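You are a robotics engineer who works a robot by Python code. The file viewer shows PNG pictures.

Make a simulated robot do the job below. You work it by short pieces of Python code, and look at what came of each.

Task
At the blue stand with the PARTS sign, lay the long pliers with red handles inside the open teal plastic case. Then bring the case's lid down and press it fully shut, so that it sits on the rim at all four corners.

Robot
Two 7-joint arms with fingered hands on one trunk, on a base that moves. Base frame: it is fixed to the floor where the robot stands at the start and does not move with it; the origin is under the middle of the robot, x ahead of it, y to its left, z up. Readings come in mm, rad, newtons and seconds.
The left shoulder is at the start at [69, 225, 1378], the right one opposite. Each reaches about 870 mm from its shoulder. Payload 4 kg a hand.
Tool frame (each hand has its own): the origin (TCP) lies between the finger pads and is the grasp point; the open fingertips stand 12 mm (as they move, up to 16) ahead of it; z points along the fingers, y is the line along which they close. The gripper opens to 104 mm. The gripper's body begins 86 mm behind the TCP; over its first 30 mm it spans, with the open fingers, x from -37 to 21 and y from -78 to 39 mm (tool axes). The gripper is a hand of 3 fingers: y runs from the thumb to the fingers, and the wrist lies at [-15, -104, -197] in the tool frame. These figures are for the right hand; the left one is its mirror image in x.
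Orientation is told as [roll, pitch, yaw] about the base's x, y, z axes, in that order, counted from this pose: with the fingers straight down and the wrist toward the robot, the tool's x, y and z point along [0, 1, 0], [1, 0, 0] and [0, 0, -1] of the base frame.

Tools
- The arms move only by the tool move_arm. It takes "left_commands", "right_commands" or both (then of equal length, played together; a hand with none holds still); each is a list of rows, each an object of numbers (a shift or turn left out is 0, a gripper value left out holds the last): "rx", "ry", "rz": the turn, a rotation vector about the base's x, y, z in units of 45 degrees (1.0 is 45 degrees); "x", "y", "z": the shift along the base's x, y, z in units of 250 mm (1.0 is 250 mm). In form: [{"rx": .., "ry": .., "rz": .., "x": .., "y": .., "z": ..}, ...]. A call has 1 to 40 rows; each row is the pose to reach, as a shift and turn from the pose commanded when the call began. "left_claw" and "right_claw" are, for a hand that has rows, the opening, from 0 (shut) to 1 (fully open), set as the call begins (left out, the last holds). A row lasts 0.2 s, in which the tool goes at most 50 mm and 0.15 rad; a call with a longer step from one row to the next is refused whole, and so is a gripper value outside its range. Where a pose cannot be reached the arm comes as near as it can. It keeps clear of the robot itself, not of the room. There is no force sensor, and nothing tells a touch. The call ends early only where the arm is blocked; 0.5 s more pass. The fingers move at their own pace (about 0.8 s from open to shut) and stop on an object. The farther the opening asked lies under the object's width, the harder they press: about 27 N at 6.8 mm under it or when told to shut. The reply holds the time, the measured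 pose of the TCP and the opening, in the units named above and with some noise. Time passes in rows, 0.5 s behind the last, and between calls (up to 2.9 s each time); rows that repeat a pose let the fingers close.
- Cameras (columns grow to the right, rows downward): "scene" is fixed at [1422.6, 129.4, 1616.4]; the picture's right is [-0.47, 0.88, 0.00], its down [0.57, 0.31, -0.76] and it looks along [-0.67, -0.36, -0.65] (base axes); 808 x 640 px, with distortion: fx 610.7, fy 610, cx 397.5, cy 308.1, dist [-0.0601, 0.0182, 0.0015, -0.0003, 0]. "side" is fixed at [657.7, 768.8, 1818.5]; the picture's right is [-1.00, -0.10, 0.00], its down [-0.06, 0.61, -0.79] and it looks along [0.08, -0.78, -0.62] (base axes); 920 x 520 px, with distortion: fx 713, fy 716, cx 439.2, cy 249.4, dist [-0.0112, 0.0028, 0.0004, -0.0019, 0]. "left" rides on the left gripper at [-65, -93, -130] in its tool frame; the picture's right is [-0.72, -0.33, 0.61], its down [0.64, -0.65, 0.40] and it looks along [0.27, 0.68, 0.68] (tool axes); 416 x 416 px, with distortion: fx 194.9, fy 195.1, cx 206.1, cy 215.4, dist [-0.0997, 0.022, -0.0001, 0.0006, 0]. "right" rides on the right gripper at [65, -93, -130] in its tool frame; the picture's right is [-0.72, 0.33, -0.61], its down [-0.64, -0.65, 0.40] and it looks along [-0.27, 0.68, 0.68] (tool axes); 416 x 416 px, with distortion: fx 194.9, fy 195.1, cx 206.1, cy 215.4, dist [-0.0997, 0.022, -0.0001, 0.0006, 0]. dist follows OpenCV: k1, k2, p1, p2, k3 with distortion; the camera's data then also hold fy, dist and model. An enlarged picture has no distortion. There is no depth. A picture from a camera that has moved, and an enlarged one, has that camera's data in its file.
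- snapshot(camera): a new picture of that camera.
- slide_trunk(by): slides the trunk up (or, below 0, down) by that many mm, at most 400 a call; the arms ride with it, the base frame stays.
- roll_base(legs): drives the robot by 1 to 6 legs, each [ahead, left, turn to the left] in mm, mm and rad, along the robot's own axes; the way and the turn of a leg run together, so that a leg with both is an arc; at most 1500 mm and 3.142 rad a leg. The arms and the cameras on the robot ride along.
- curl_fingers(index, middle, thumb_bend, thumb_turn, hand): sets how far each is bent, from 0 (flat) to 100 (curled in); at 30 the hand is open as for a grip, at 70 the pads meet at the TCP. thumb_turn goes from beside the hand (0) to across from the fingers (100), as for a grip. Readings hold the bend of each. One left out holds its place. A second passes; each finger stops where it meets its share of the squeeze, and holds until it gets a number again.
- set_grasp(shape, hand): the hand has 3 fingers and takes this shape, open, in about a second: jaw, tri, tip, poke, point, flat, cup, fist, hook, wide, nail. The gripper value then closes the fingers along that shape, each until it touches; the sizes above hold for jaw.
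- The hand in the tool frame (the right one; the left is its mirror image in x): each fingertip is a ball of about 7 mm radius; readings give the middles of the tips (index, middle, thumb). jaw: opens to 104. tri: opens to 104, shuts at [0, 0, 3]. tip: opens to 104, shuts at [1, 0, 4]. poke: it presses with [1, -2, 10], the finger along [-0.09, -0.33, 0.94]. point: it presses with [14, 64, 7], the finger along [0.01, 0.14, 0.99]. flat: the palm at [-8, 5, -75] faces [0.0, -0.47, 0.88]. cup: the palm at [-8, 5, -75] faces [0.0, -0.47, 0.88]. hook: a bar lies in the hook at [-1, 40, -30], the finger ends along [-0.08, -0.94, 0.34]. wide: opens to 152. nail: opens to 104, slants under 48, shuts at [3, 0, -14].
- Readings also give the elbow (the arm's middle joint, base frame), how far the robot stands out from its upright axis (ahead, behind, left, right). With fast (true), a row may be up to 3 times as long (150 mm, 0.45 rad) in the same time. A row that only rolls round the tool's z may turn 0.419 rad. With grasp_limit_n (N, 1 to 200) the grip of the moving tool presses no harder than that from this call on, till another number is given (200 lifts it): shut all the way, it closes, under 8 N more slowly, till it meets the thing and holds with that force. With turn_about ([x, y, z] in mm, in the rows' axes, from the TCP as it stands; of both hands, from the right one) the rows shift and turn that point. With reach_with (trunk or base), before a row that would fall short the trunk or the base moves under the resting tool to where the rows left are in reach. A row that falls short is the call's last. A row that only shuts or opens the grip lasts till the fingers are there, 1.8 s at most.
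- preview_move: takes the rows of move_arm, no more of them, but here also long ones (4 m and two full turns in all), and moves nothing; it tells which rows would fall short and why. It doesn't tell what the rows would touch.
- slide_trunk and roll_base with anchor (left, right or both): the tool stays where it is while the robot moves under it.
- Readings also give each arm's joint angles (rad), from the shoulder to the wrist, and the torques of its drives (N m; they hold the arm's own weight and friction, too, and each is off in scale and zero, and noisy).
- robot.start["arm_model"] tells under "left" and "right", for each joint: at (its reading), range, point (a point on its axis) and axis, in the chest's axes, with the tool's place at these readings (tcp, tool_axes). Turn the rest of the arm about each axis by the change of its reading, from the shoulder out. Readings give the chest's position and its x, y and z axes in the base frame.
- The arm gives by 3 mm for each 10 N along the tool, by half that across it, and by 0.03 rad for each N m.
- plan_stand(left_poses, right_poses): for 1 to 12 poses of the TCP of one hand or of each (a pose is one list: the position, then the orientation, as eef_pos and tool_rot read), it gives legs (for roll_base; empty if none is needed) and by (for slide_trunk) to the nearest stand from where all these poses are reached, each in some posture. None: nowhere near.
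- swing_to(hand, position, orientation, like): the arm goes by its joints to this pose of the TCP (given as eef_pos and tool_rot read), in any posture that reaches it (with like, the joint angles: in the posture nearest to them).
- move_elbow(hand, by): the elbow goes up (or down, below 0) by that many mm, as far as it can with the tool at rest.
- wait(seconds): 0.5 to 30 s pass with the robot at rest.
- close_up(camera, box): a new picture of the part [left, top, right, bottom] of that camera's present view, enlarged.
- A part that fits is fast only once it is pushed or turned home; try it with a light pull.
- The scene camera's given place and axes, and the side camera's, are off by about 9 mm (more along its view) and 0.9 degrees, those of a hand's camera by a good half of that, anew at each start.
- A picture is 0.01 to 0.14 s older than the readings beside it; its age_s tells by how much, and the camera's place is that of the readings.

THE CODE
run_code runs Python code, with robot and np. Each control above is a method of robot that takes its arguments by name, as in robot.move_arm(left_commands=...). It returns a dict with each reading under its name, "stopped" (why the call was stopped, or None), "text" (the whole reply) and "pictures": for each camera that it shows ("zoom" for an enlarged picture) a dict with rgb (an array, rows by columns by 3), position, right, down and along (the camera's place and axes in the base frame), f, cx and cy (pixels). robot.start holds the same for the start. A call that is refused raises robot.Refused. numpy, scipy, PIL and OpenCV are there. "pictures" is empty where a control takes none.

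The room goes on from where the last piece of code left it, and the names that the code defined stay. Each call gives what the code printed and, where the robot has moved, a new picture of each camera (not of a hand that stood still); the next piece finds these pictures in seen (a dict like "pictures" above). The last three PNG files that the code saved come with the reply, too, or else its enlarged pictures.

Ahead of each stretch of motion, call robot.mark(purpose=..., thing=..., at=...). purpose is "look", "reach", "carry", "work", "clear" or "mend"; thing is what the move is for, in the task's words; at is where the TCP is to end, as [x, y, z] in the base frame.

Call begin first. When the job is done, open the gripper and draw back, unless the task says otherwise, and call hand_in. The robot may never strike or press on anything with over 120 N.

Request:
begin()

```text
The code runs in /workdir/runs/start0.
clock: 0.0
left_eef_pos: [417.1, 145.9, 1055.8]
left_tool_rot: [0.0, 0.002, 0.0]
left_grip_width: 103.7
left_shape: jaw
left_bend: [30.0, 30.0, 30.0, 97.0]
left_fingertips: [[-4.6, 58.2, 3.2], [11.3, 59.7, 4.3], [0.5, -59.1, 2.5]]
left_joint angles: [-0.037, 0.236, -0.356, 2.429, -0.044, -1.714, 0.405]
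left_joint torques: [5.97, 0.97, 1.49, 5.85, -0.08, 0.53, -0.04]
left_elbow: [86.6, 289.3, 1064.2]
right_eef_pos: [411.7, -160.5, 1084.5]
right_tool_rot: [0.0, 0.002, 0.0]
right_grip_width: 103.4
right_shape: jaw
right_bend: [30.0, 30.0, 30.0, 97.0]
right_fingertips: [[5.8, 58.2, 3.0], [-10.9, 58.8, 4.6], [0.0, -59.5, 1.6]]
right_joint angles: [-0.016, 0.168, -0.267, 2.498, -0.033, -1.819, 0.3]
right_joint torques: [4.75, 0.76, 1.04, 4.45, -0.12, 0.82, 0.09]
right_elbow: [92.0, -270.3, 1059.1]
trunk travel left (down, up): [-793.0, 147.0]
robot x, y, heading: [3.4, 0.4, 0.0]
stands out: [493.0, 339.0, 355.0, 332.0]
chest position: [1.9, 0.5, 1377.4]
chest axes: [[1.0, 0.0, -0.0013], [0.0, 1.0, 0.0], [0.0013, 0.0, 1.0]]
at 0 s; pictures: scene, right, left, side
```

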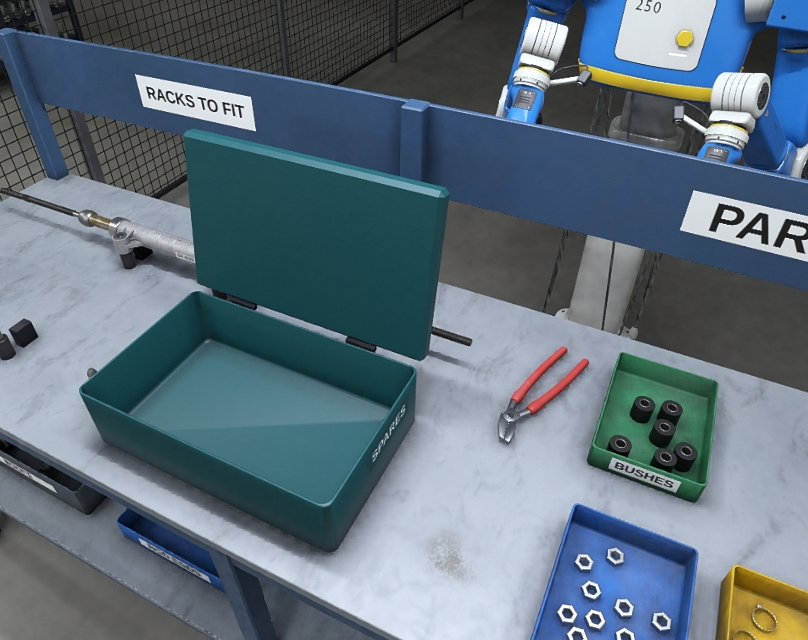

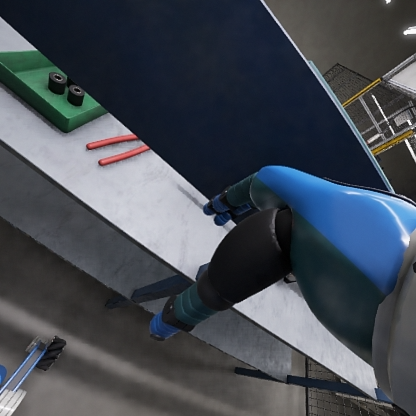

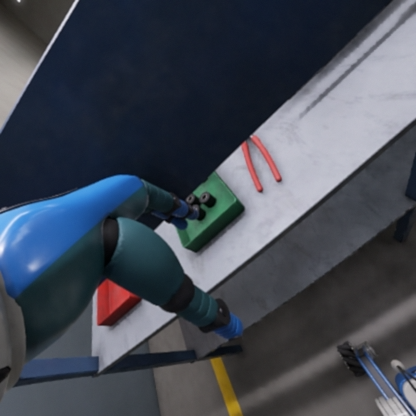

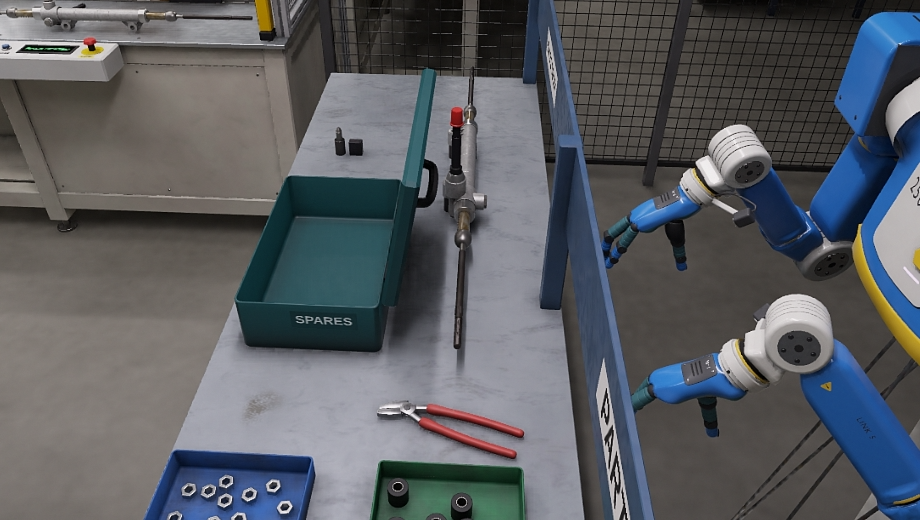

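```python
import json, pickle
s=robot.start
print(s.keys())
for k,v in s['pictures'].items():
    print(k,{a:(b if a!='rgb' else b.shape) for a,b in v.items()})
print(json.dumps(s['arm_model'],default=str))
print(s['text'])
from PIL import Image
for k,v in s['pictures'].items():
    Image.fromarray(v['rgb']).save(f'start_{k}.jpg',quality=98)
import os; print(os.getcwd(), os.listdir('.'))
```

```text
dict_keys(['stopped', 'text', 'clock', 'left_eef_pos', 'left_tool_rot', 'left_grip_width', 'left_shape', 'left_bend', 'left_fingertips', 'left_joint angles', 'left_joint torques', 'left_elbow', 'right_eef_pos', 'right_tool_rot', 'right_grip_width', 'right_shape', 'right_bend', 'right_fingertips', 'right_joint angles', 'right_joint torques', 'right_elbow', 'trunk travel left (down, up)', 'robot x, y, heading', 'stands out', 'chest position', 'chest axes', 'pictures', 'arm_model'])
scene {'position': array([1422.6,  129.4, 1616.4]), 'right': array([-0.4743,  0.8804,  0.    ]), 'down': array([ 0.5708,  0.3075, -0.7613]), 'along': array([-0.6702, -0.3611, -0.6484]), 'f': 610.7, 'cx': 397.5, 'cy': 308.1, 'fy': 610.0, 'dist': array([-0.0601,  0.0182,  0.0015, -0.0003,  0.    ]), 'model': 'radial', 'age_s': 0.042, 'rgb': (640, 808, 3)}
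right {'position': array([ 318. ,  -96. , 1213.7]), 'right': array([ 0.329 , -0.7186,  0.6127]), 'down': array([-0.652 , -0.6422, -0.4032]), 'along': array([ 0.6832, -0.2668, -0.6797]), 'f': 194.9, 'cx': 206.1, 'cy': 215.4, 'fy': 195.1, 'dist': array([-0.0997,  0.022 , -0.0001,  0.0006,  0.    ]), 'model': 'radial', 'age_s': 0.041, 'rgb': (416, 416, 3)}
left {'position': array([ 322.4,   80.7, 1185.2]), 'right': array([-0.327 , -0.7191, -0.6132]), 'down': array([-0.6534,  0.6408, -0.4031]), 'along': array([ 0.6827,  0.2689, -0.6794]), 'f': 194.9, 'cx': 206.1, 'cy': 215.4, 'fy': 195.1, 'dist': array([-0.0997,  0.022 , -0.0001,  0.0006,  0.    ]), 'model': 'radial', 'age_s': 0.032, 'rgb': (416, 416, 3)}
side {'position': array([ 657.7,  768.8, 1818.5]), 'right': array([-0.9953, -0.0964,  0.    ]), 'down': array([-0.0593,  0.6125, -0.7882]), 'along': array([ 0.0759, -0.7845, -0.6154]), 'f': 713.0, 'cx': 439.2, 'cy': 249.4, 'fy': 716.0, 'dist': array([-0.0112,  0.0028,  0.0004, -0.0019,  0.    ]), 'model': 'radial', 'age_s': 0.039, 'rgb': (520, 920, 3)}
{"left": {"at": [-0.03683, 0.2351, -0.35535, 2.4302, -0.04381, -1.71444, 0.40561], "range": [[-1.15192, 2.96706], [-0.40143, 2.56563], [-2.56563, 2.56563], [0.03491, 2.51327], [-2.86234, 2.86234], [-2.00713, 2.00713], [-3.00197, 3.00197]], "point": [[68.1, 155.0, 1.0], [67.4, 225.0, 1.0], [64.0, 247.3, -92.3], [84.2, 289.6, -313.4], [170.2, 246.7, -267.2], [309.3, 161.7, -123.0], [342.5, 161.7, -166.9]], "axis": [[0.0004, -0.9553, -0.2955], [0.9994, 0.0109, -0.0338], [0.0354, -0.2328, 0.9719], [-0.3451, -0.9155, -0.2067], [-0.6392, 0.3905, -0.6626], [-0.3147, -0.9189, -0.238], [-0.6031, -0.0001, 0.7977]], "slides": [false, false, false, false, false, false, false], "tcp": [414.1, 146.7, -320.1], "tool_axes": [[0.0, 1.0, 0.0],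 [1.0, 0.0, 0.0016], [0.0016, 0.0, -1.0]]}, "right": {"at": [-0.01641, 0.1679, -0.26686, 2.49809, -0.03299, -1.81828, 0.30037], "range": [[-1.15192, 2.96706], [-0.40143, 2.56563], [-2.56563, 2.56563], [0.03491, 2.51327], [-2.86234, 2.86234], [-2.00713, 2.00713], [-3.00197, 3.00197]], "point": [[68.1, -155.0, 1.0], [67.8, -225.0, 1.0], [66.4, -241.1, -93.7], [92.0, -270.9, -316.2], [175.4, -238.4, -258.2], [304.0, -175.9, -94.1], [337.2, -175.9, -138.0]], "axis": [[-0.0004, -0.9553, 0.2955], [-0.9999, 0.0048, 0.0143], [-0.0149, -0.1671, -0.9858], [0.2613, -0.9523, 0.1575], [0.591, 0.2869, 0.754], [0.236, -0.9552, 0.1785], [0.6032, 0.0, -0.7976]], "slides": [false, false, false, false, false, false, false], "tcp": [408.8, -160.8, -291.2], "tool_axes": [[0.0, 1.0, 0.0], [1.0, 0.0, 0.0017], [0.0017, 0.0, -1.0]]}}
clock: 0.0
left_eef_pos: [417.1, 145.9, 1055.8]
left_tool_rot: [0.0, 0.002, 0.0]
left_grip_width: 103.7
left_shape: jaw
left_bend: [30.0, 30.0, 30.0, 97.0]
left_fingertips: [[-4.6, 58.2, 3.2], [11.3, 59.7, 4.3], [0.5, -59.1, 2.5]]
left_joint angles: [-0.037, 0.236, -0.356, 2.429, -0.044, -1.714, 0.405]
left_joint torques: [5.97, 0.97, 1.49, 5.85, -0.08, 0.53, -0.04]
left_elbow: [86.6, 289.3, 1064.2]
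right_eef_pos: [411.7, -160.5, 1084.5]
right_tool_rot: [0.0, 0.002, 0.0]
right_grip_width: 103.4
right_shape: jaw
right_bend: [30.0, 30.0, 30.0, 97.0]
right_fingertips: [[5.8, 58.2, 3.0], [-10.9, 58.8, 4.6], [0.0, -59.5, 1.6]]
right_joint angles: [-0.016, 0.168, -0.267, 2.498, -0.033, -1.819, 0.3]
right_joint torques: [4.75, 0.76, 1.04, 4.45, -0.12, 0.82, 0.09]
right_elbow: [92.0, -270.3, 1059.1]
trunk travel left (down, up): [-793.0, 147.0]
robot x, y, heading: [3.4, 0.4, 0.0]
stands out: [493.0, 339.0, 355.0, 332.0]
chest position: [1.9, 0.5, 1377.4]
chest axes: [[1.0, 0.0, -0.0013], [0.0, 1.0, 0.0], [0.0013, 0.0, 1.0]]
/workdir/runs/start0 ['now.json', '.link', '.new', '.mark', '.shown', 'printed.txt', 'start_right.jpg', 'start_left.jpg', 'pics', 'start_side.jpg', 'start_scene.jpg']
at 0 s; pictures: none, as the robot has not moved
```

```python
import cv2
def save(p,name,scale=1):
    im=Image.fromarray(p['rgb'])
    if scale!=1: im=im.resize((int(im.width*scale),int(im.height*scale)),Image.LANCZOS)
    im.save(name)
Z={}
Z['sc_pl']=robot.close_up(camera='scene',box=[470,330,610,460])['pictures']['zoom']
Z['si_pl']=robot.close_up(camera='side',box=[360,370,540,480])['pictures']['zoom']
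Z['si_case']=robot.close_up(camera='side',box=[220,50,520,370])['pictures']['zoom']
for k in Z: 
    save(Z[k],k+'.png'); print(k,{a:(b if a!='rgb' else b.shape) for a,b in Z[k].items()})
```

```text
sc_pl {'position': array([1422.6,  129.4, 1616.4]), 'right': array([-0.4743,  0.8804,  0.    ]), 'down': array([ 0.5708,  0.3075, -0.7613]), 'along': array([-0.6702, -0.3611, -0.6484]), 'f': 2977.7, 'cx': -296.4, 'cy': -107.1, 'age_s': 0.042, 'rgb': (641, 808, 3)}
si_pl {'position': array([ 657.7,  768.8, 1818.5]), 'right': array([-0.9953, -0.0964,  0.    ]), 'down': array([-0.0593,  0.6125, -0.7882]), 'along': array([ 0.0759, -0.7845, -0.6154]), 'f': 3355.9, 'cx': 408.1, 'cy': -565.1, 'age_s': 0.039, 'rgb': (518, 920, 3)}
si_case {'position': array([ 657.7,  768.8, 1818.5]), 'right': array([-0.9953, -0.0964,  0.    ]), 'down': array([-0.0593,  0.6125, -0.7882]), 'along': array([ 0.0759, -0.7845, -0.6154]), 'f': 1156.5, 'cx': 571.9, 'cy': 322.5, 'age_s': 0.039, 'rgb': (518, 920, 3)}
at 0 s; pictures: sc_pl.png, si_pl.png, si_case.png
```

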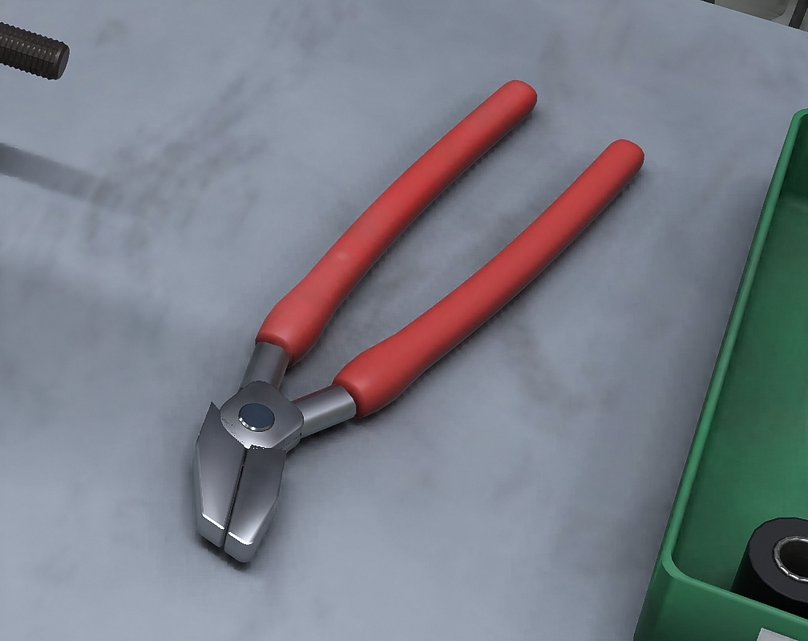

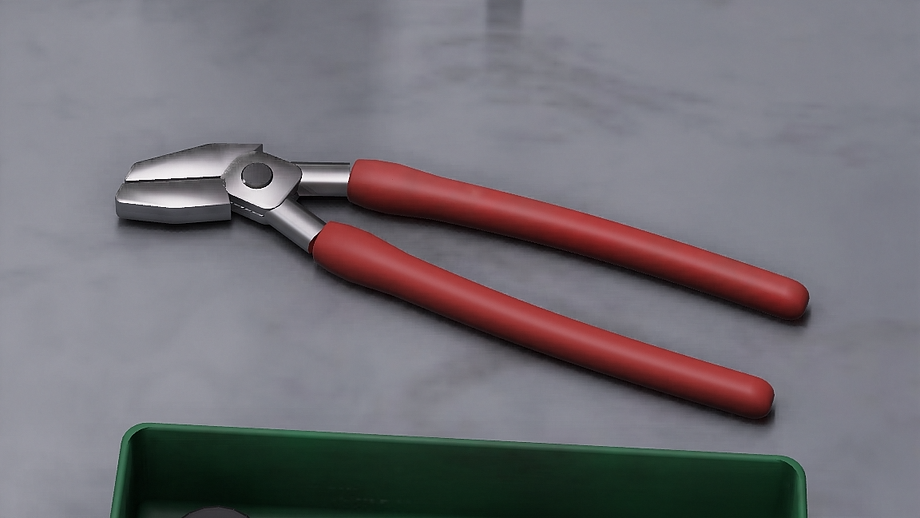

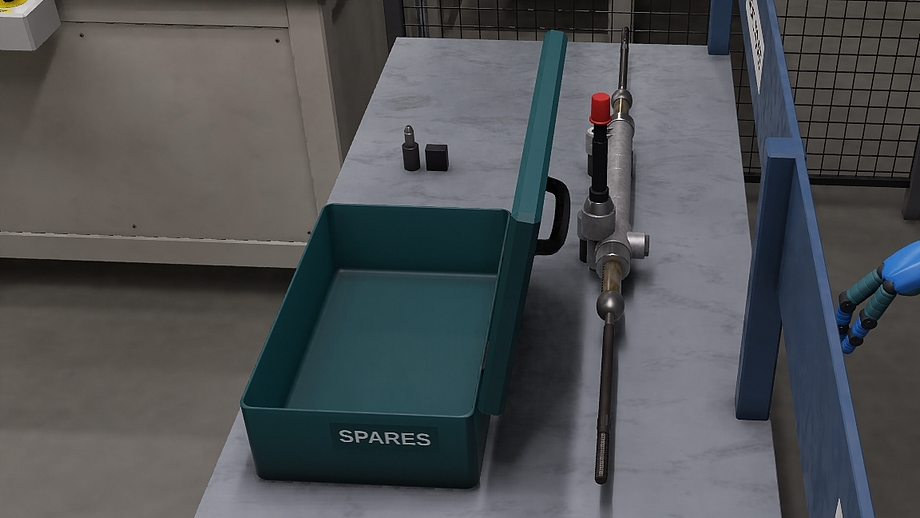

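```python
def ray(p,u,v):
    if 'dist' in p:
        K=np.array([[p['f'],0,p['cx']],[0,p.get('fy',p['f']),p['cy']],[0,0,1]])
        x,y=cv2.undistortPointsIter(np.array([[[u,v]]],float),K,np.array(p['dist'],float),None,None,(3,100,1e-9))[0,0]
    else:
        x=(u-p['cx'])/p['f']; y=(v-p['cy'])/p.get('fy',p['f'])
    d=np.array(p['right'])*x+np.array(p['down'])*y+np.array(p['along'])
    return np.array(p['position'],float),d/np.linalg.norm(d)
def proj(p,P):
    P=np.atleast_2d(np.array(P,float))-np.array(p['position'])
    z=P@p['along']; x=P@p['right']/z; y=P@p['down']/z
    if 'dist' in p:
        k1,k2,p1,p2,k3=p['dist']; r2=x*x+y*y; g=1+k1*r2+k2*r2**2+k3*r2**3
        x,y=x*g+2*p1*x*y+p2*(r2+2*x*x), y*g+p1*(r2+2*y*y)+2*p2*x*y
    return np.stack([p['f']*x+p['cx'],p.get('fy',p['f'])*y+p['cy']],1)
def tri(*obs):
    A=np.zeros((3,3));b=np.zeros(3);R=[]
    for p,u,v in obs:
        o,d=ray(p,u,v);M=np.eye(3)-np.outer(d,d);A+=M;b+=M@o;R.append((o,M))
    X=np.linalg.solve(A,b)
    return X.round(1),[round(float(np.linalg.norm(M@(X-o))),1) for o,M in R]
def onz(p,u,v,z):
    o,d=ray(p,u,v);return (o+d*(z-o[2])/d[2]).round(1)
P0=robot.start['pictures']
sc,si=P0['scene'],P0['side']
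print('rivet',tri((Z['sc_pl'],255,415),(Z['si_pl'],257,174)))
print('h1 end',tri((Z['sc_pl'],520,95),(Z['si_pl'],795,298)))
print('h2 end',tri((Z['sc_pl'],627,154),(Z['si_pl'],760,396)))
print('tip',tri((Z['sc_pl'],226,532),(Z['si_pl'],126,182)))
Z['sc_case']=robot.close_up(camera='scene',box=[60,110,480,570])['pictures']['zoom']
Z['sc_lid']=robot.close_up(camera='scene',box=[300,160,500,400])['pictures']['zoom']
Z['si_lid']=robot.close_up(camera='side',box=[340,50,520,330])['pictures']['zoom']
for k in ['sc_case','sc_lid','si_lid']: save(Z[k],k+'.png')
```

```text
rivet (array([788.4, -10.3, 864.1]), [1.2, 1.2])
h1 end (array([594.9,  20.9, 857.1]), [1.7, 1.7])
h2 end (array([606.6,  63.2, 857.4]), [1.7, 1.7])
tip (array([835.3,  -2.7, 862.7]), [1.8, 1.8])
at 0 s; pictures: sc_case.png, sc_lid.png, si_lid.png
```

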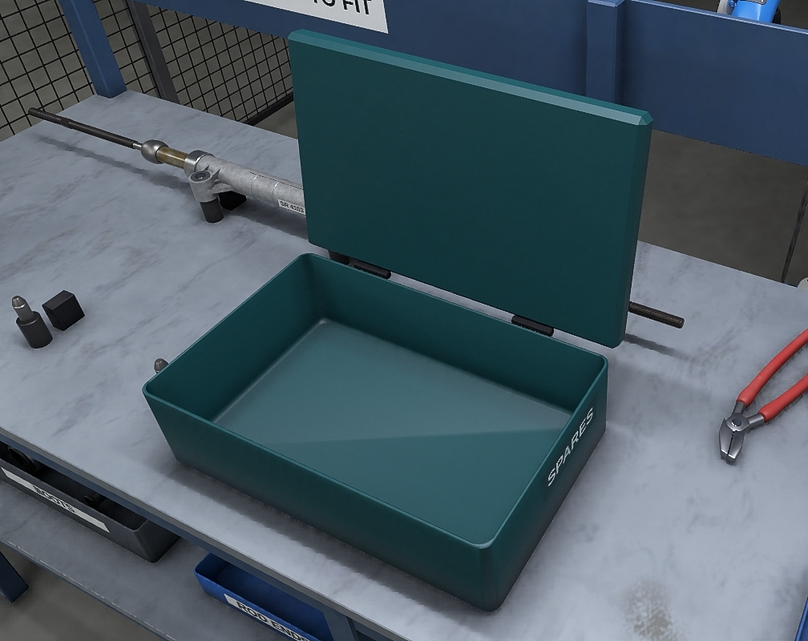

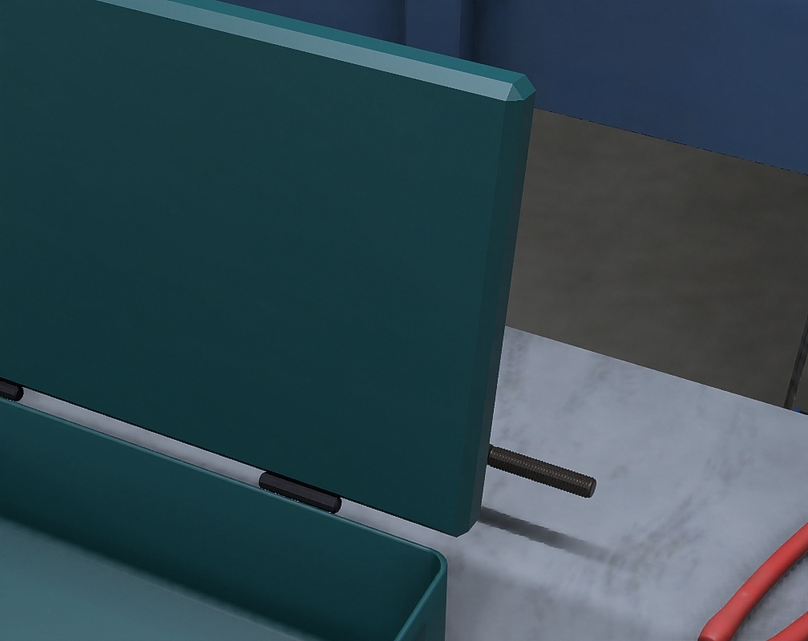

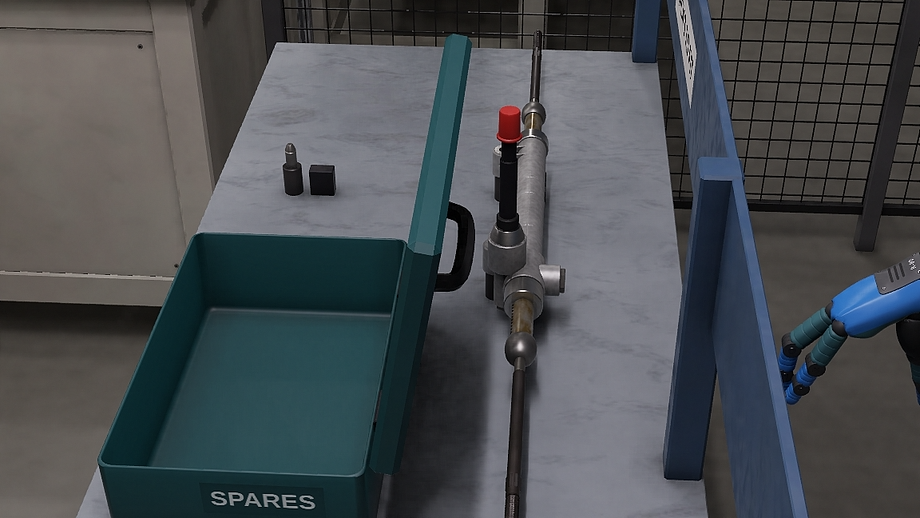

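```python
A=Z['sc_case'];B=Z['si_case']
print('rim +x+y',tri((A,487,546),(B,243,405)))
print('rim -x+y',tri((A,606,358),(B,474,414)))
print('rim +x-y',tri((A,144,389),(B,327,205)))
print('rim -x-y',tri((A,307,254),(B,511,211)))
print('foot +x+y',tri((A,494,609),(B,259,477)))
print('foot -x+y',tri((A,605,428),(B,477,487)))
print('lid top +y',tri((A,646,115),(B,523,219)))
print('lid top -y',tri((A,296,33),(B,555,33)))
print('lid bot +y',tri((A,620,345),(B,490,414)))
print('rod end',tri((A,682,322),(B,601,481)))
print('post top',tri((sc,416,104),(B,781,147)))
print('blue bin corner',tri((sc,577,506),(si,314,458)), tri((sc,698,551),(si,305,519)))
print('green corner',tri((sc,622,353),(si,523,470)), tri((sc,590,447),(si,380,461)))
for n,(u,v) in dict(post_foot1=(541,308),post_foot2=(561,309),far_l=(331,73),far_r=(537,75),near_l=(174,450),near_r=(583,519),farpost=(524,83)).items(): print(n,onz(si,u,v,850))
for n,(u,v) in dict(b1=(440,281),b2=(807,391),f1=(0,429),f2=(400,639),c=(48,177)).items(): print(n,onz(sc,u,v,850))
save(sc,'scene2.png',2); save(si,'side2.png',2)
```

```text
rim +x+y (array([1108.6, -135.4,  965.4]), [1.6, 1.6])
rim -x+y (array([ 854.3, -148.1,  963. ]), [1.4, 1.4])
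rim +x-y (array([1125.3, -551.5,  963.4]), [0.2, 0.2])
rim -x-y (array([ 870.7, -561.6,  961.5]), [0.9, 0.9])
foot +x+y (array([1109.3, -136.3,  853.7]), [0.5, 0.5])
foot -x+y (array([ 857. , -146.2,  849.9]), [2.4, 2.4])
lid top +y (array([ 791.3, -142.2, 1227.4]), [2.7, 2.7])
lid top -y (array([ 806.9, -559.8, 1226.7]), [1.3, 1.3])
lid bot +y (array([ 835.5, -140.9,  970.6]), [1.9, 1.9])
rod end (array([ 711.2, -114.2,  910.3]), [0.4, 0.4])
post top (array([ 543.1, -309.2, 1222.7]), [1.2, 1.2])
blue bin corner (array([915.3, 127.1, 891.7]), [4.3, 4.3]) (array([908.8, 262.8, 918.1]), [25.0, 25.0])
green corner (array([594.1, 115.7, 891.8]), [1.9, 1.9]) (array([812.5, 118.9, 890.2]), [1.5, 1.5])
post_foot1 [ 556.2 -296.8  850. ]
post_foot2 [ 516.5 -297.7  850. ]
far_l [ 1213.1 -1349.3   850. ]
far_r [  551.2 -1399.5   850. ]
near_l [1154.9  100.6  850. ]
near_r [500.6 161.  850. ]
farpost [  592.7 -1335.6   850. ]
b1 [ 514.  -261.5  850. ]
b2 [490.1 421.4 850. ]
f1 [1194.8 -716.7  850. ]
f2 [1165.4   -5.7  850. ]
c [  595.9 -1374.2   850. ]
at 0 s; pictures: scene2.png, side2.png
```

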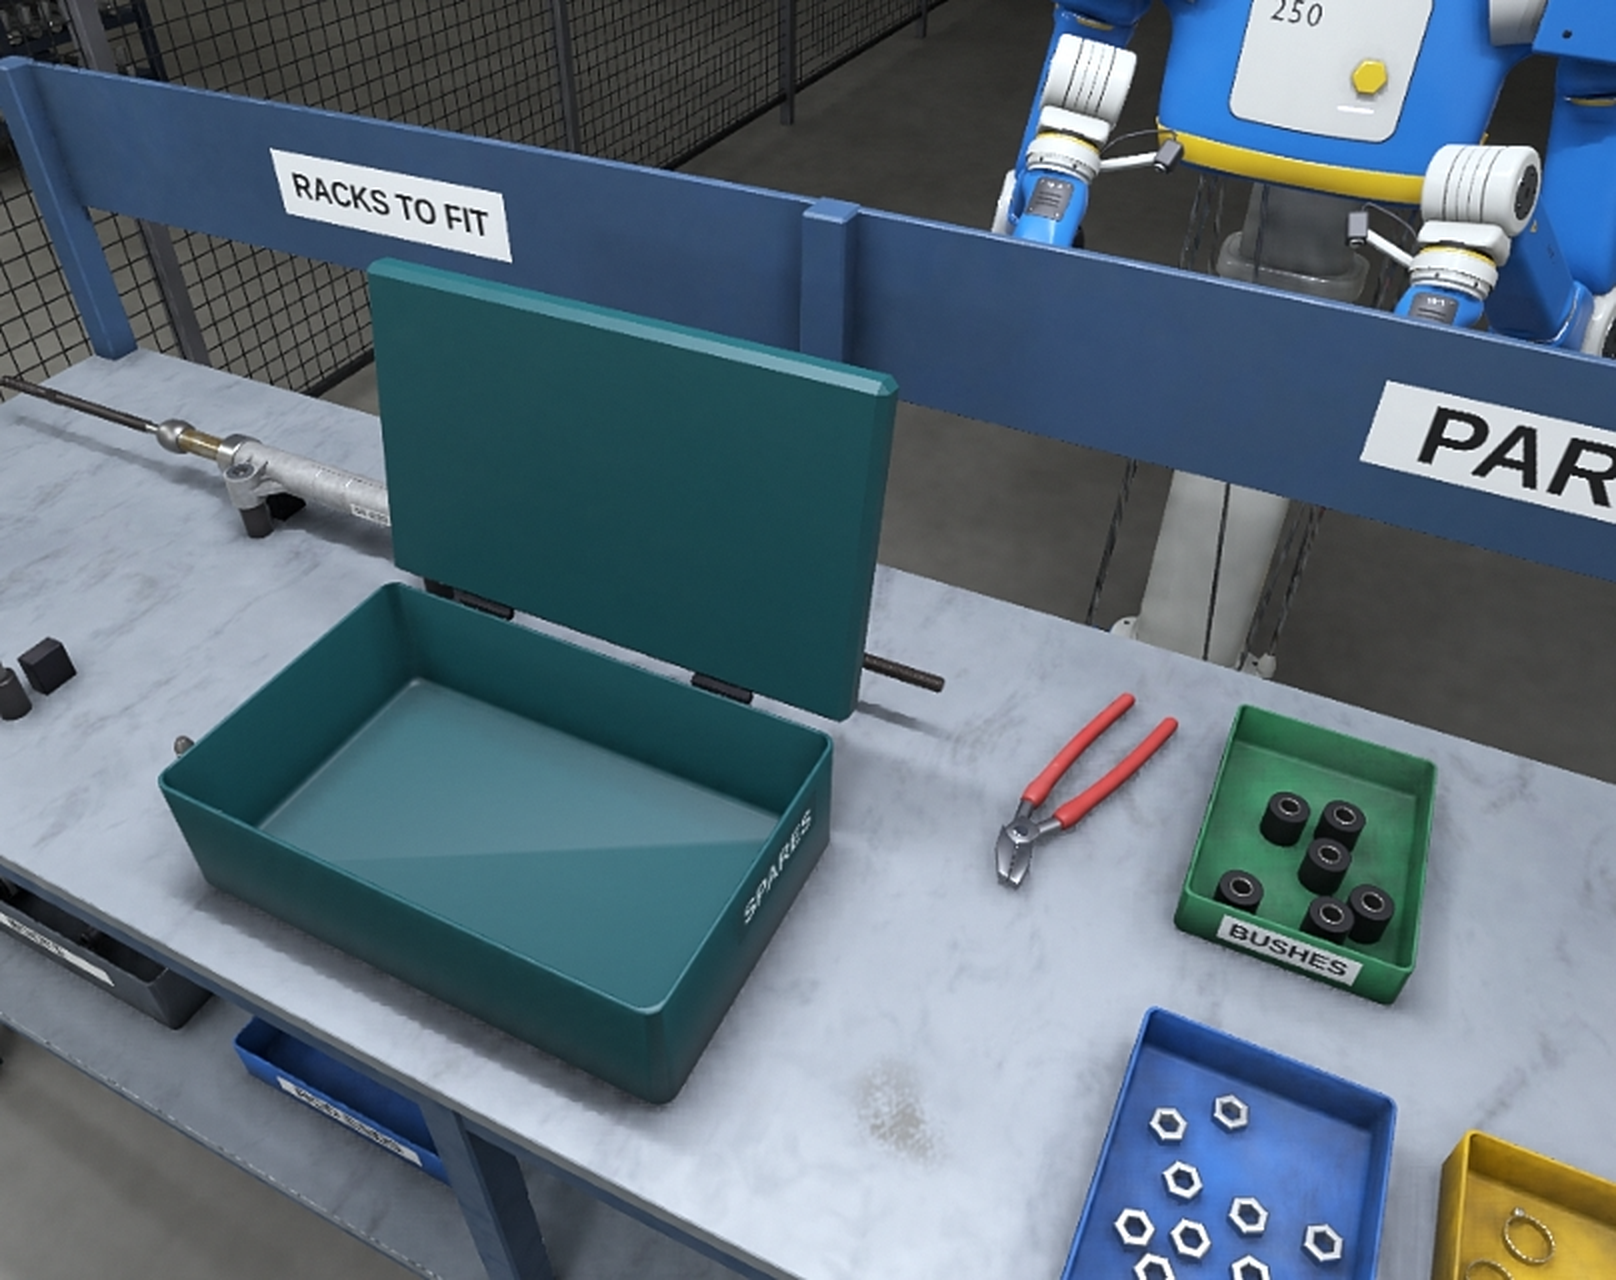

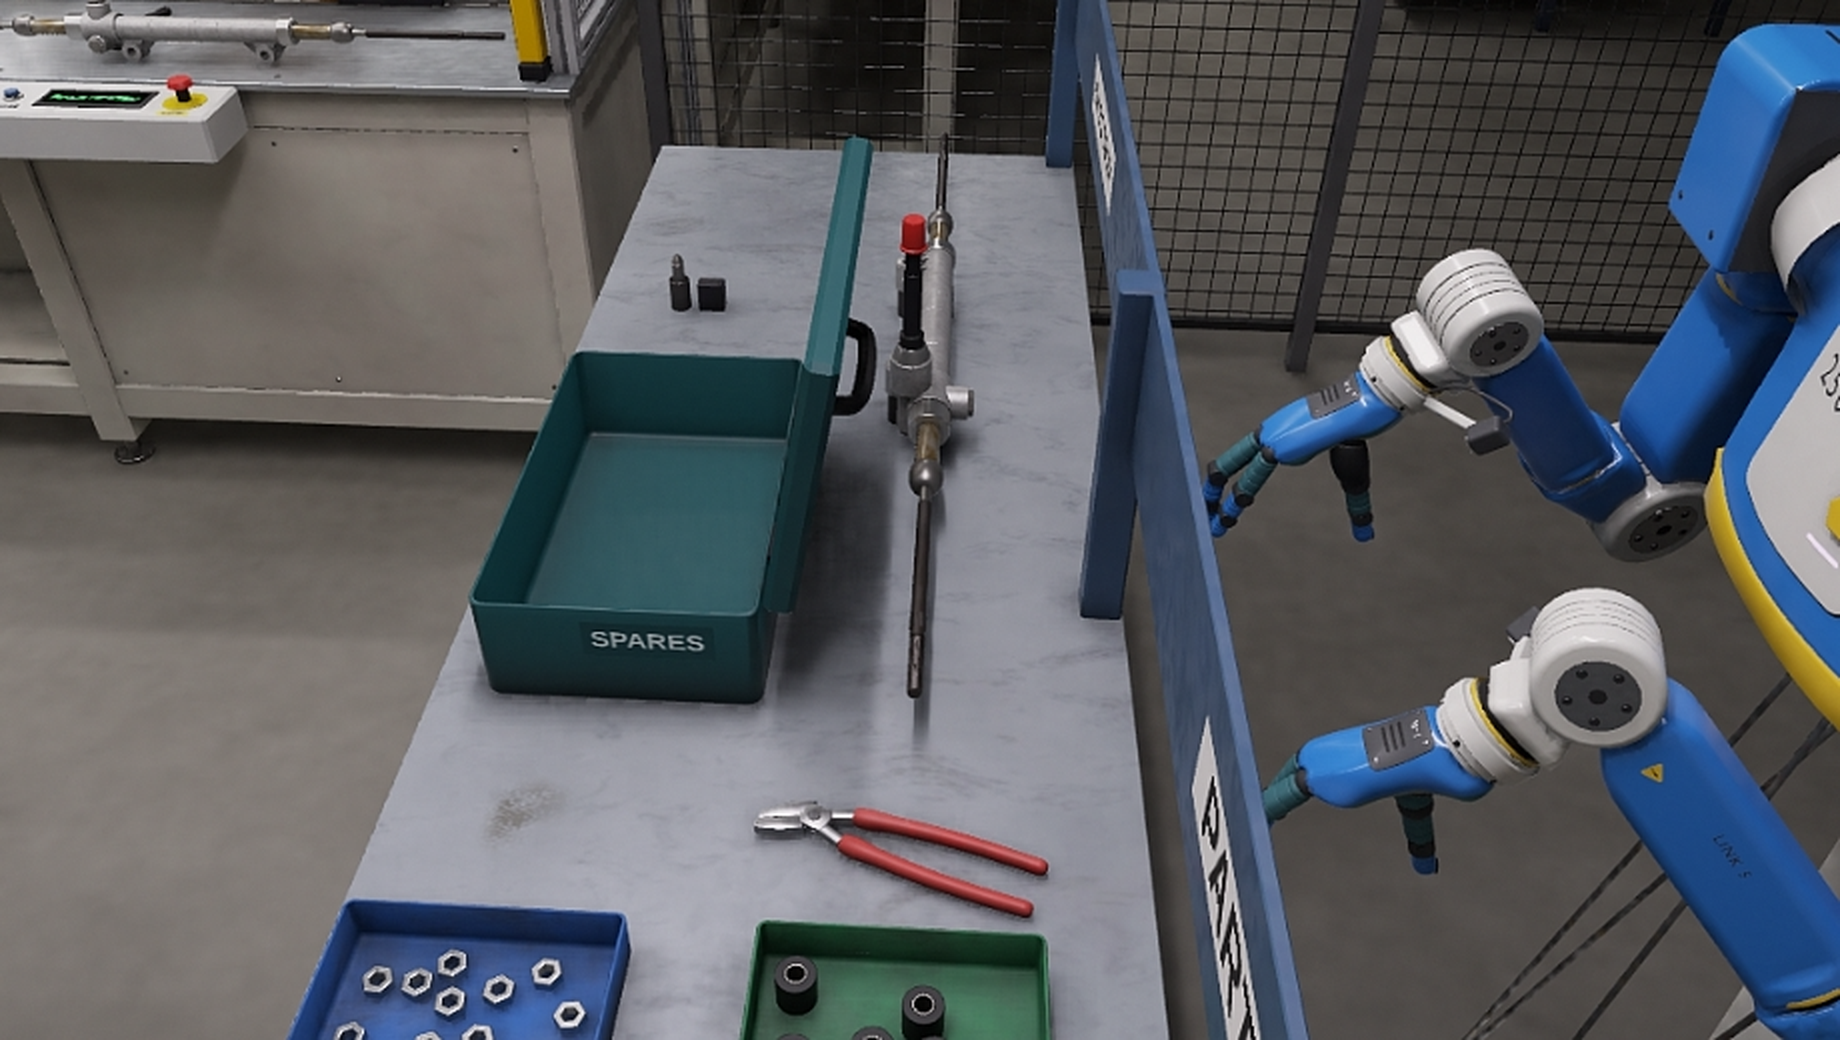

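```python
def rectify(p,fwd,up=(0,0,1),f=300,W=1000,H=900):
    fwd=np.array(fwd,float);fwd/=np.linalg.norm(fwd)
    r=np.cross(fwd,up);r/=np.linalg.norm(r);d=np.cross(fwd,r)
    u,v=np.meshgrid(np.arange(W),np.arange(H))
    D=((u-W/2)/f)[...,None]*r+((v-H/2)/f)[...,None]*d+fwd
    D=D.reshape(-1,3)
    ok=(D@p['along'])/np.linalg.norm(D,axis=1)>0.35
    uv=proj(p,D*1000+p['position']).astype(np.float32); uv[~ok]=-10
    im=cv2.remap(p['rgb'],uv[:,0].reshape(H,W),uv[:,1].reshape(H,W),cv2.INTER_CUBIC)
    return dict(rgb=im,position=p['position'],right=r,down=d,along=fwd,f=f,cx=W/2,cy=H/2)
ZL=robot.close_up(camera='left',box=[0,0,416,416])['pictures']['zoom']
ZR=robot.close_up(camera='right',box=[0,0,416,416])['pictures']['zoom']
print(ZL['rgb'].shape,ZL['f'])
save(P0['left'],'l.png',2.5); save(P0['right'],'r.png',2.5)
```

```text
(416, 416, 3) 173.9
at 0 s; pictures: l.png, r.png
```

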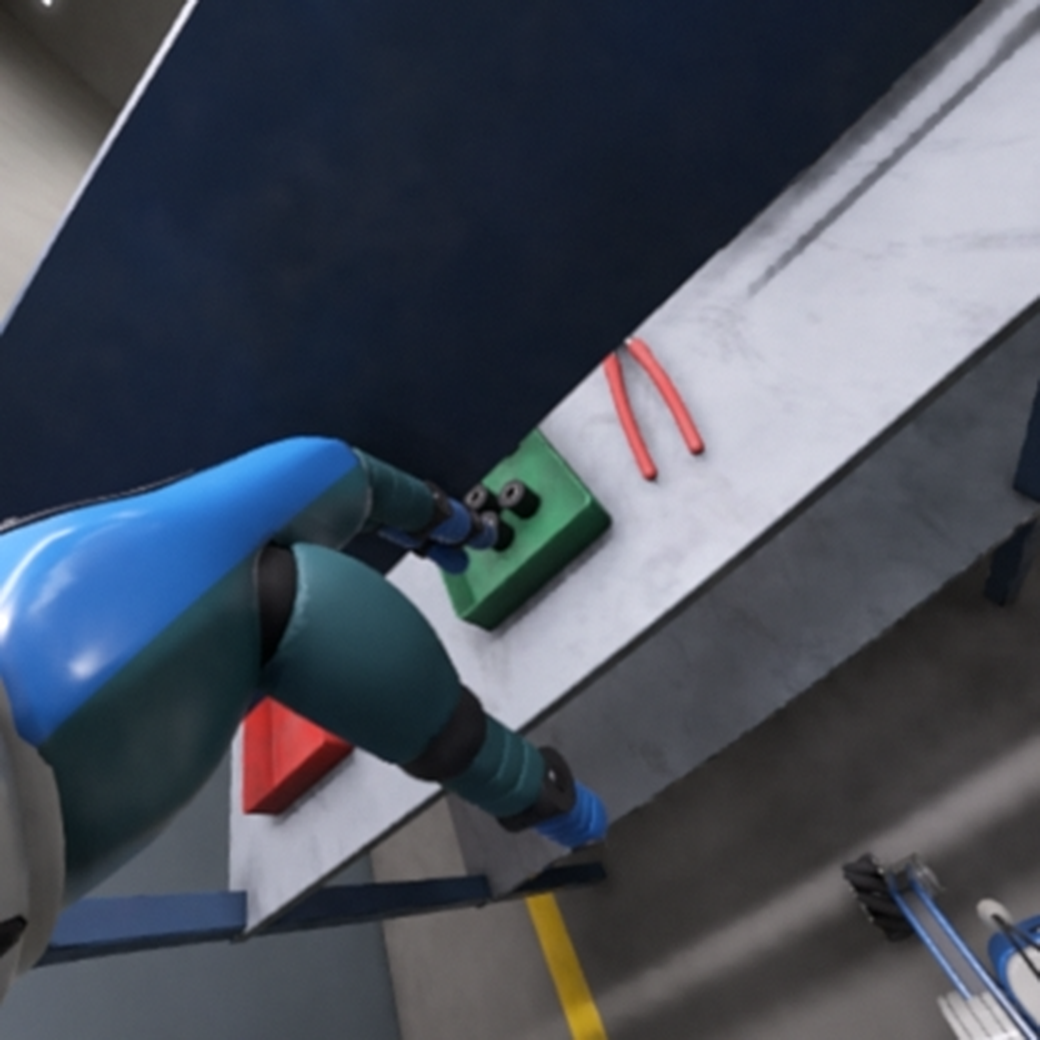

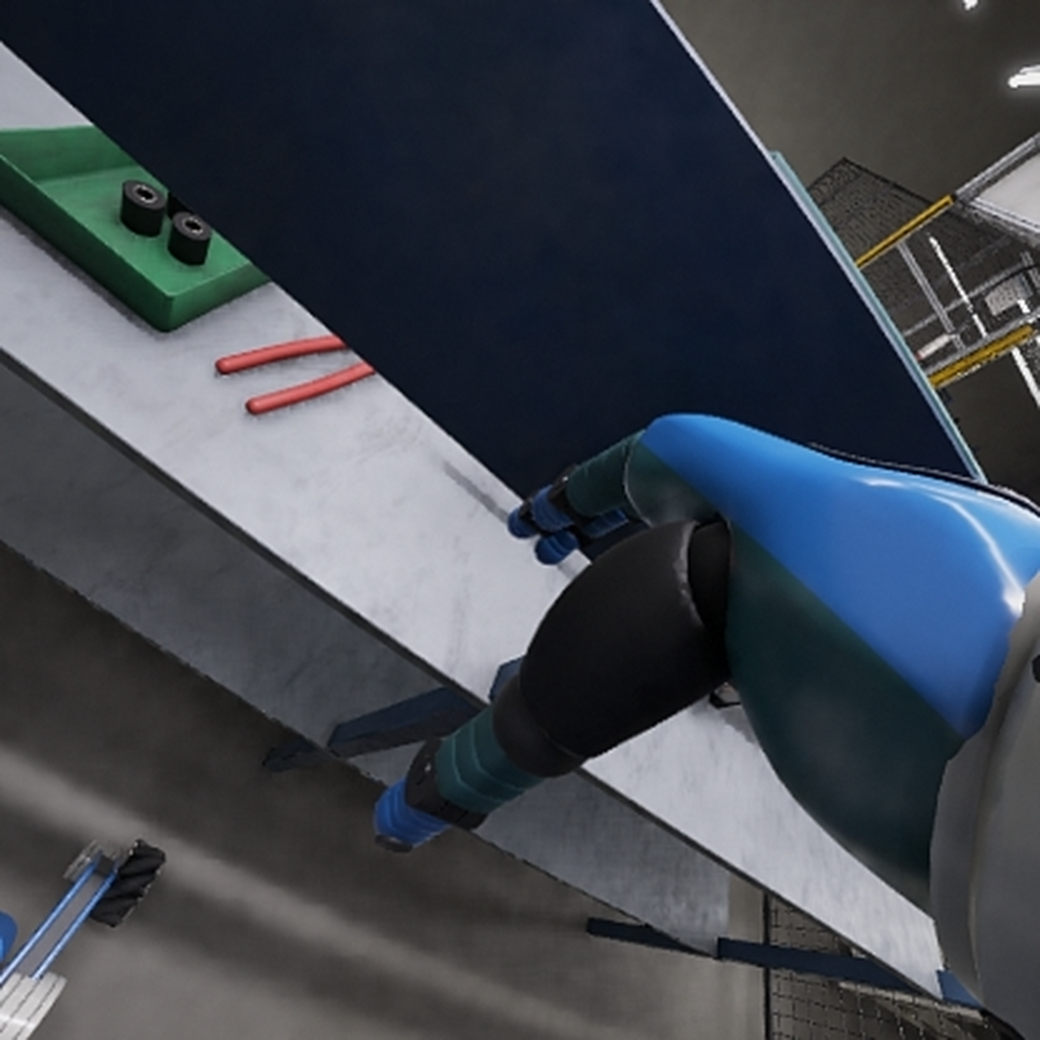

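```python
L=P0['left'];R=P0['right']
s=2.5
for n,(u,v,z) in dict(corner=(243,935,850),side=(230,880,850),side2=(232,730,850),legfoot=(603,872,0),yl1=(540,900,0),yl2=(585,1035,0),wall1=(372,860,0),wall2=(400,1035,0),redbin=(247,812,890),edge=(1035,295,850),edge2=(600,668,850),foot=(1000,600,0),wheel=(860,860,60)).items(): print(n,onz(L,u/s,v/s,z))
print()
for n,(u,v,z) in dict(corner=(940,1000,850),legfoot=(590,928,0),fence=(765,900,0),fence2=(768,1035,0),foot=(268,765,0),wheel=(150,850,60)).items(): print(n,onz(R,u/s,v/s,z))
print('h1',tri((L,698/s,446/s),(R,254/s,406/s)),'h2',tri((L,650/s,473/s),(R,224/s,366/s)))
print('h1',tri((L,698/s,446/s),(R,254/s,406/s),(Z['sc_pl'],520,95),(Z['si_pl'],795,298)))
print('h2',tri((L,650/s,473/s),(R,224/s,366/s),(Z['sc_pl'],627,154),(Z['si_pl'],760,396)))
print('fence in side', onz(si,1100/2,325/2,0), onz(si,1297/2,370/2,0),onz(si,1650/2,345/2,0))
print('machine', onz(si,132/2,458/2,0), onz(si,5/2,430/2,0))
save(rectify(L,[0.4,1,-0.5]),'a.png'); save(rectify(R,[0.8,-1,-0.2]),'b.png')
```

```text
corner [474.7 728.5 850. ]
side [544.3 762.6 850. ]
side2 [758.7 773.3 850. ]
legfoot [487.9 729.1   0. ]
yl1 [499.8 925.2   0. ]
yl2 [225.  925.1   0. ]
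wall1 [ 831.4 1524.4    0. ]
wall2 [ 363.7 1516.9    0. ]
redbin [577.6 645.5 890. ]
edge [ 508.5 -186.6  850. ]
edge2 [490.9 198.4 850. ]
foot [ 522.1 -278.8    0. ]
wheel [292.  217.5  60. ]

corner [  540.3 -1278.4   850. ]
legfoot [  556.5 -1320.1     0. ]
fence [  945.5 -2250.9     0. ]
fence2 [  523.7 -2281.1     0. ]
foot [ 510.1 -294.8    0. ]
wheel [ 283.6 -194.8   60. ]
h1 (array([592.1,  29.4, 853.1]), [1.7, 1.7]) h2 (array([605.9,  72.7, 850.4]), [2.0, 2.0])
h1 (array([592.4,  25.2, 855.9]), [4.6, 5.0, 3.9, 5.9])
h2 (array([603.8,  67.6, 856.2]), [5.5, 4.7, 3.9, 6.1])
fence in side [  406.4 -2289.7     0. ] [  -49.7 -2131.5     0. ] [ -919.1 -2329.1     0. ]
machine [ 2493.6 -1536.6     0. ] [ 2826.6 -1609.2     0. ]
at 0 s; pictures: a.png, b.png
```

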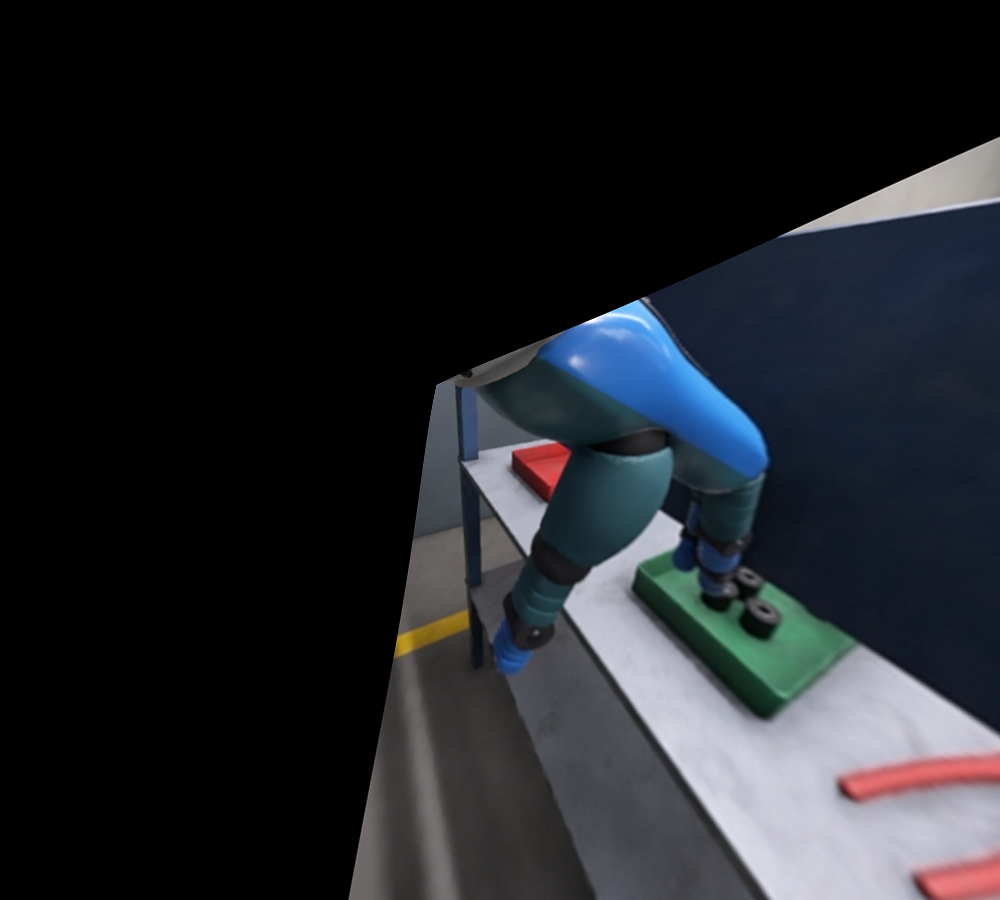

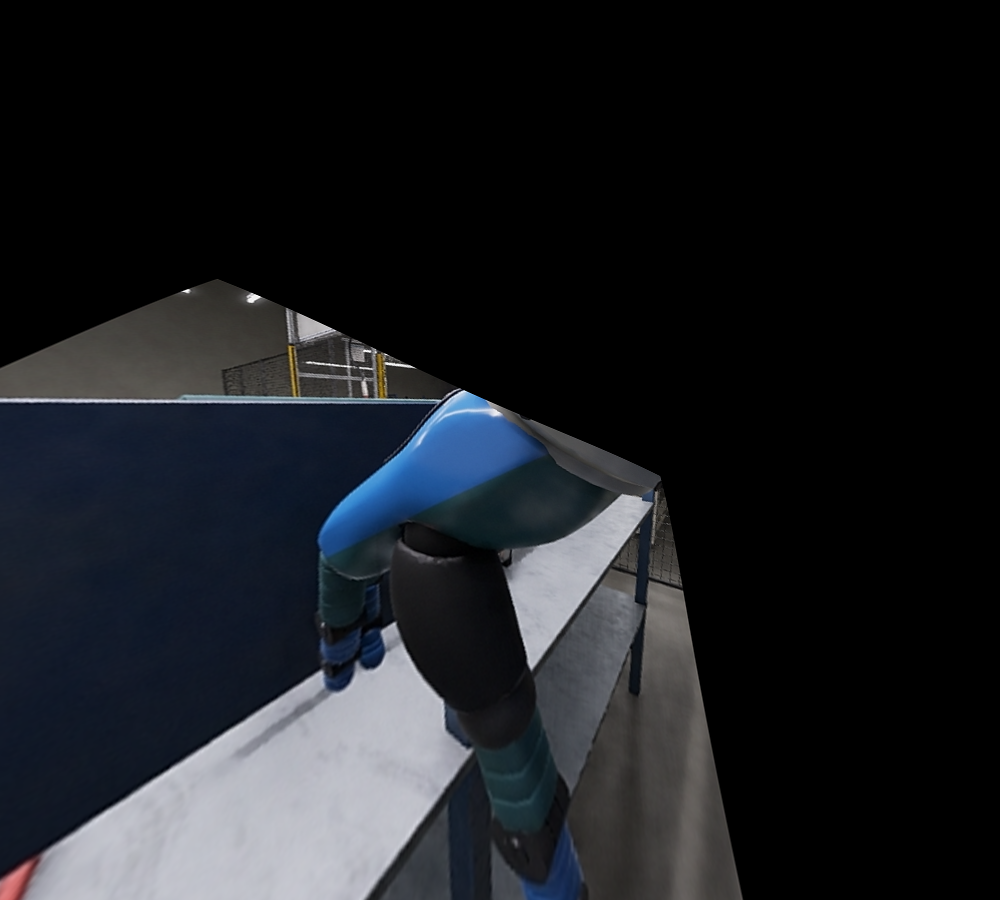

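```python
def topview(p,z,xr,yr,res,grid=500):
    xs=np.arange(xr[1],xr[0],-res); ys=np.arange(yr[1],yr[0],-res)
    Y,X=np.meshgrid(ys,xs)
    P=np.stack([X,Y,np.full(X.shape,z)],-1).reshape(-1,3).astype(float)
    D=P-p['position']; ok=(D@p['along'])/np.linalg.norm(D,axis=1)>0.45
    uv=proj(p,P).astype(np.float32); uv[~ok]=-10
    im=cv2.remap(p['rgb'],uv[:,0].reshape(X.shape),uv[:,1].reshape(X.shape),cv2.INTER_CUBIC).copy()
    if grid:
        for x in np.arange(np.ceil(xr[0]/grid)*grid,xr[1],grid):
            r=int(round((xr[1]-x)/res)); ov=im.copy(); cv2.line(ov,(0,r),(im.shape[1],r),(255,255,0),1); im=cv2.addWeighted(ov,.35,im,.65,0); cv2.putText(im,f'x{int(x)}',(2,r-2),0,0.4,(255,255,0),1)
        for y in np.arange(np.ceil(yr[0]/grid)*grid,yr[1],grid):
            c=int(round((yr[1]-y)/res)); ov=im.copy(); cv2.line(ov,(c,0),(c,im.shape[0]),(255,255,0),1); im=cv2.addWeighted(ov,.35,im,.65,0); cv2.putText(im,f'y{int(y)}',(c+2,12),0,0.4,(255,255,0),1)
    return im
ims=[topview(P0[k],0,(-1500,3000),(-2600,2000),6) for k in ['scene','side','left','right']]
Image.fromarray(np.vstack([np.hstack(ims[:2]),np.hstack(ims[2:])])).save('floor.png')
print(onz(si,572/2,98/2,900),onz(si,572/2,98/2,850),onz(si,400/2,422/2,100),onz(si,150/2,412/2,100))
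```

```text
[ 1370.7 -1408.6   900. ] [ 1409.5 -1527.1   850. ] [ 1895.5 -1585.3   100. ] [ 2437.8 -1570.5   100. ]
at 0 s; pictures: floor.png
```

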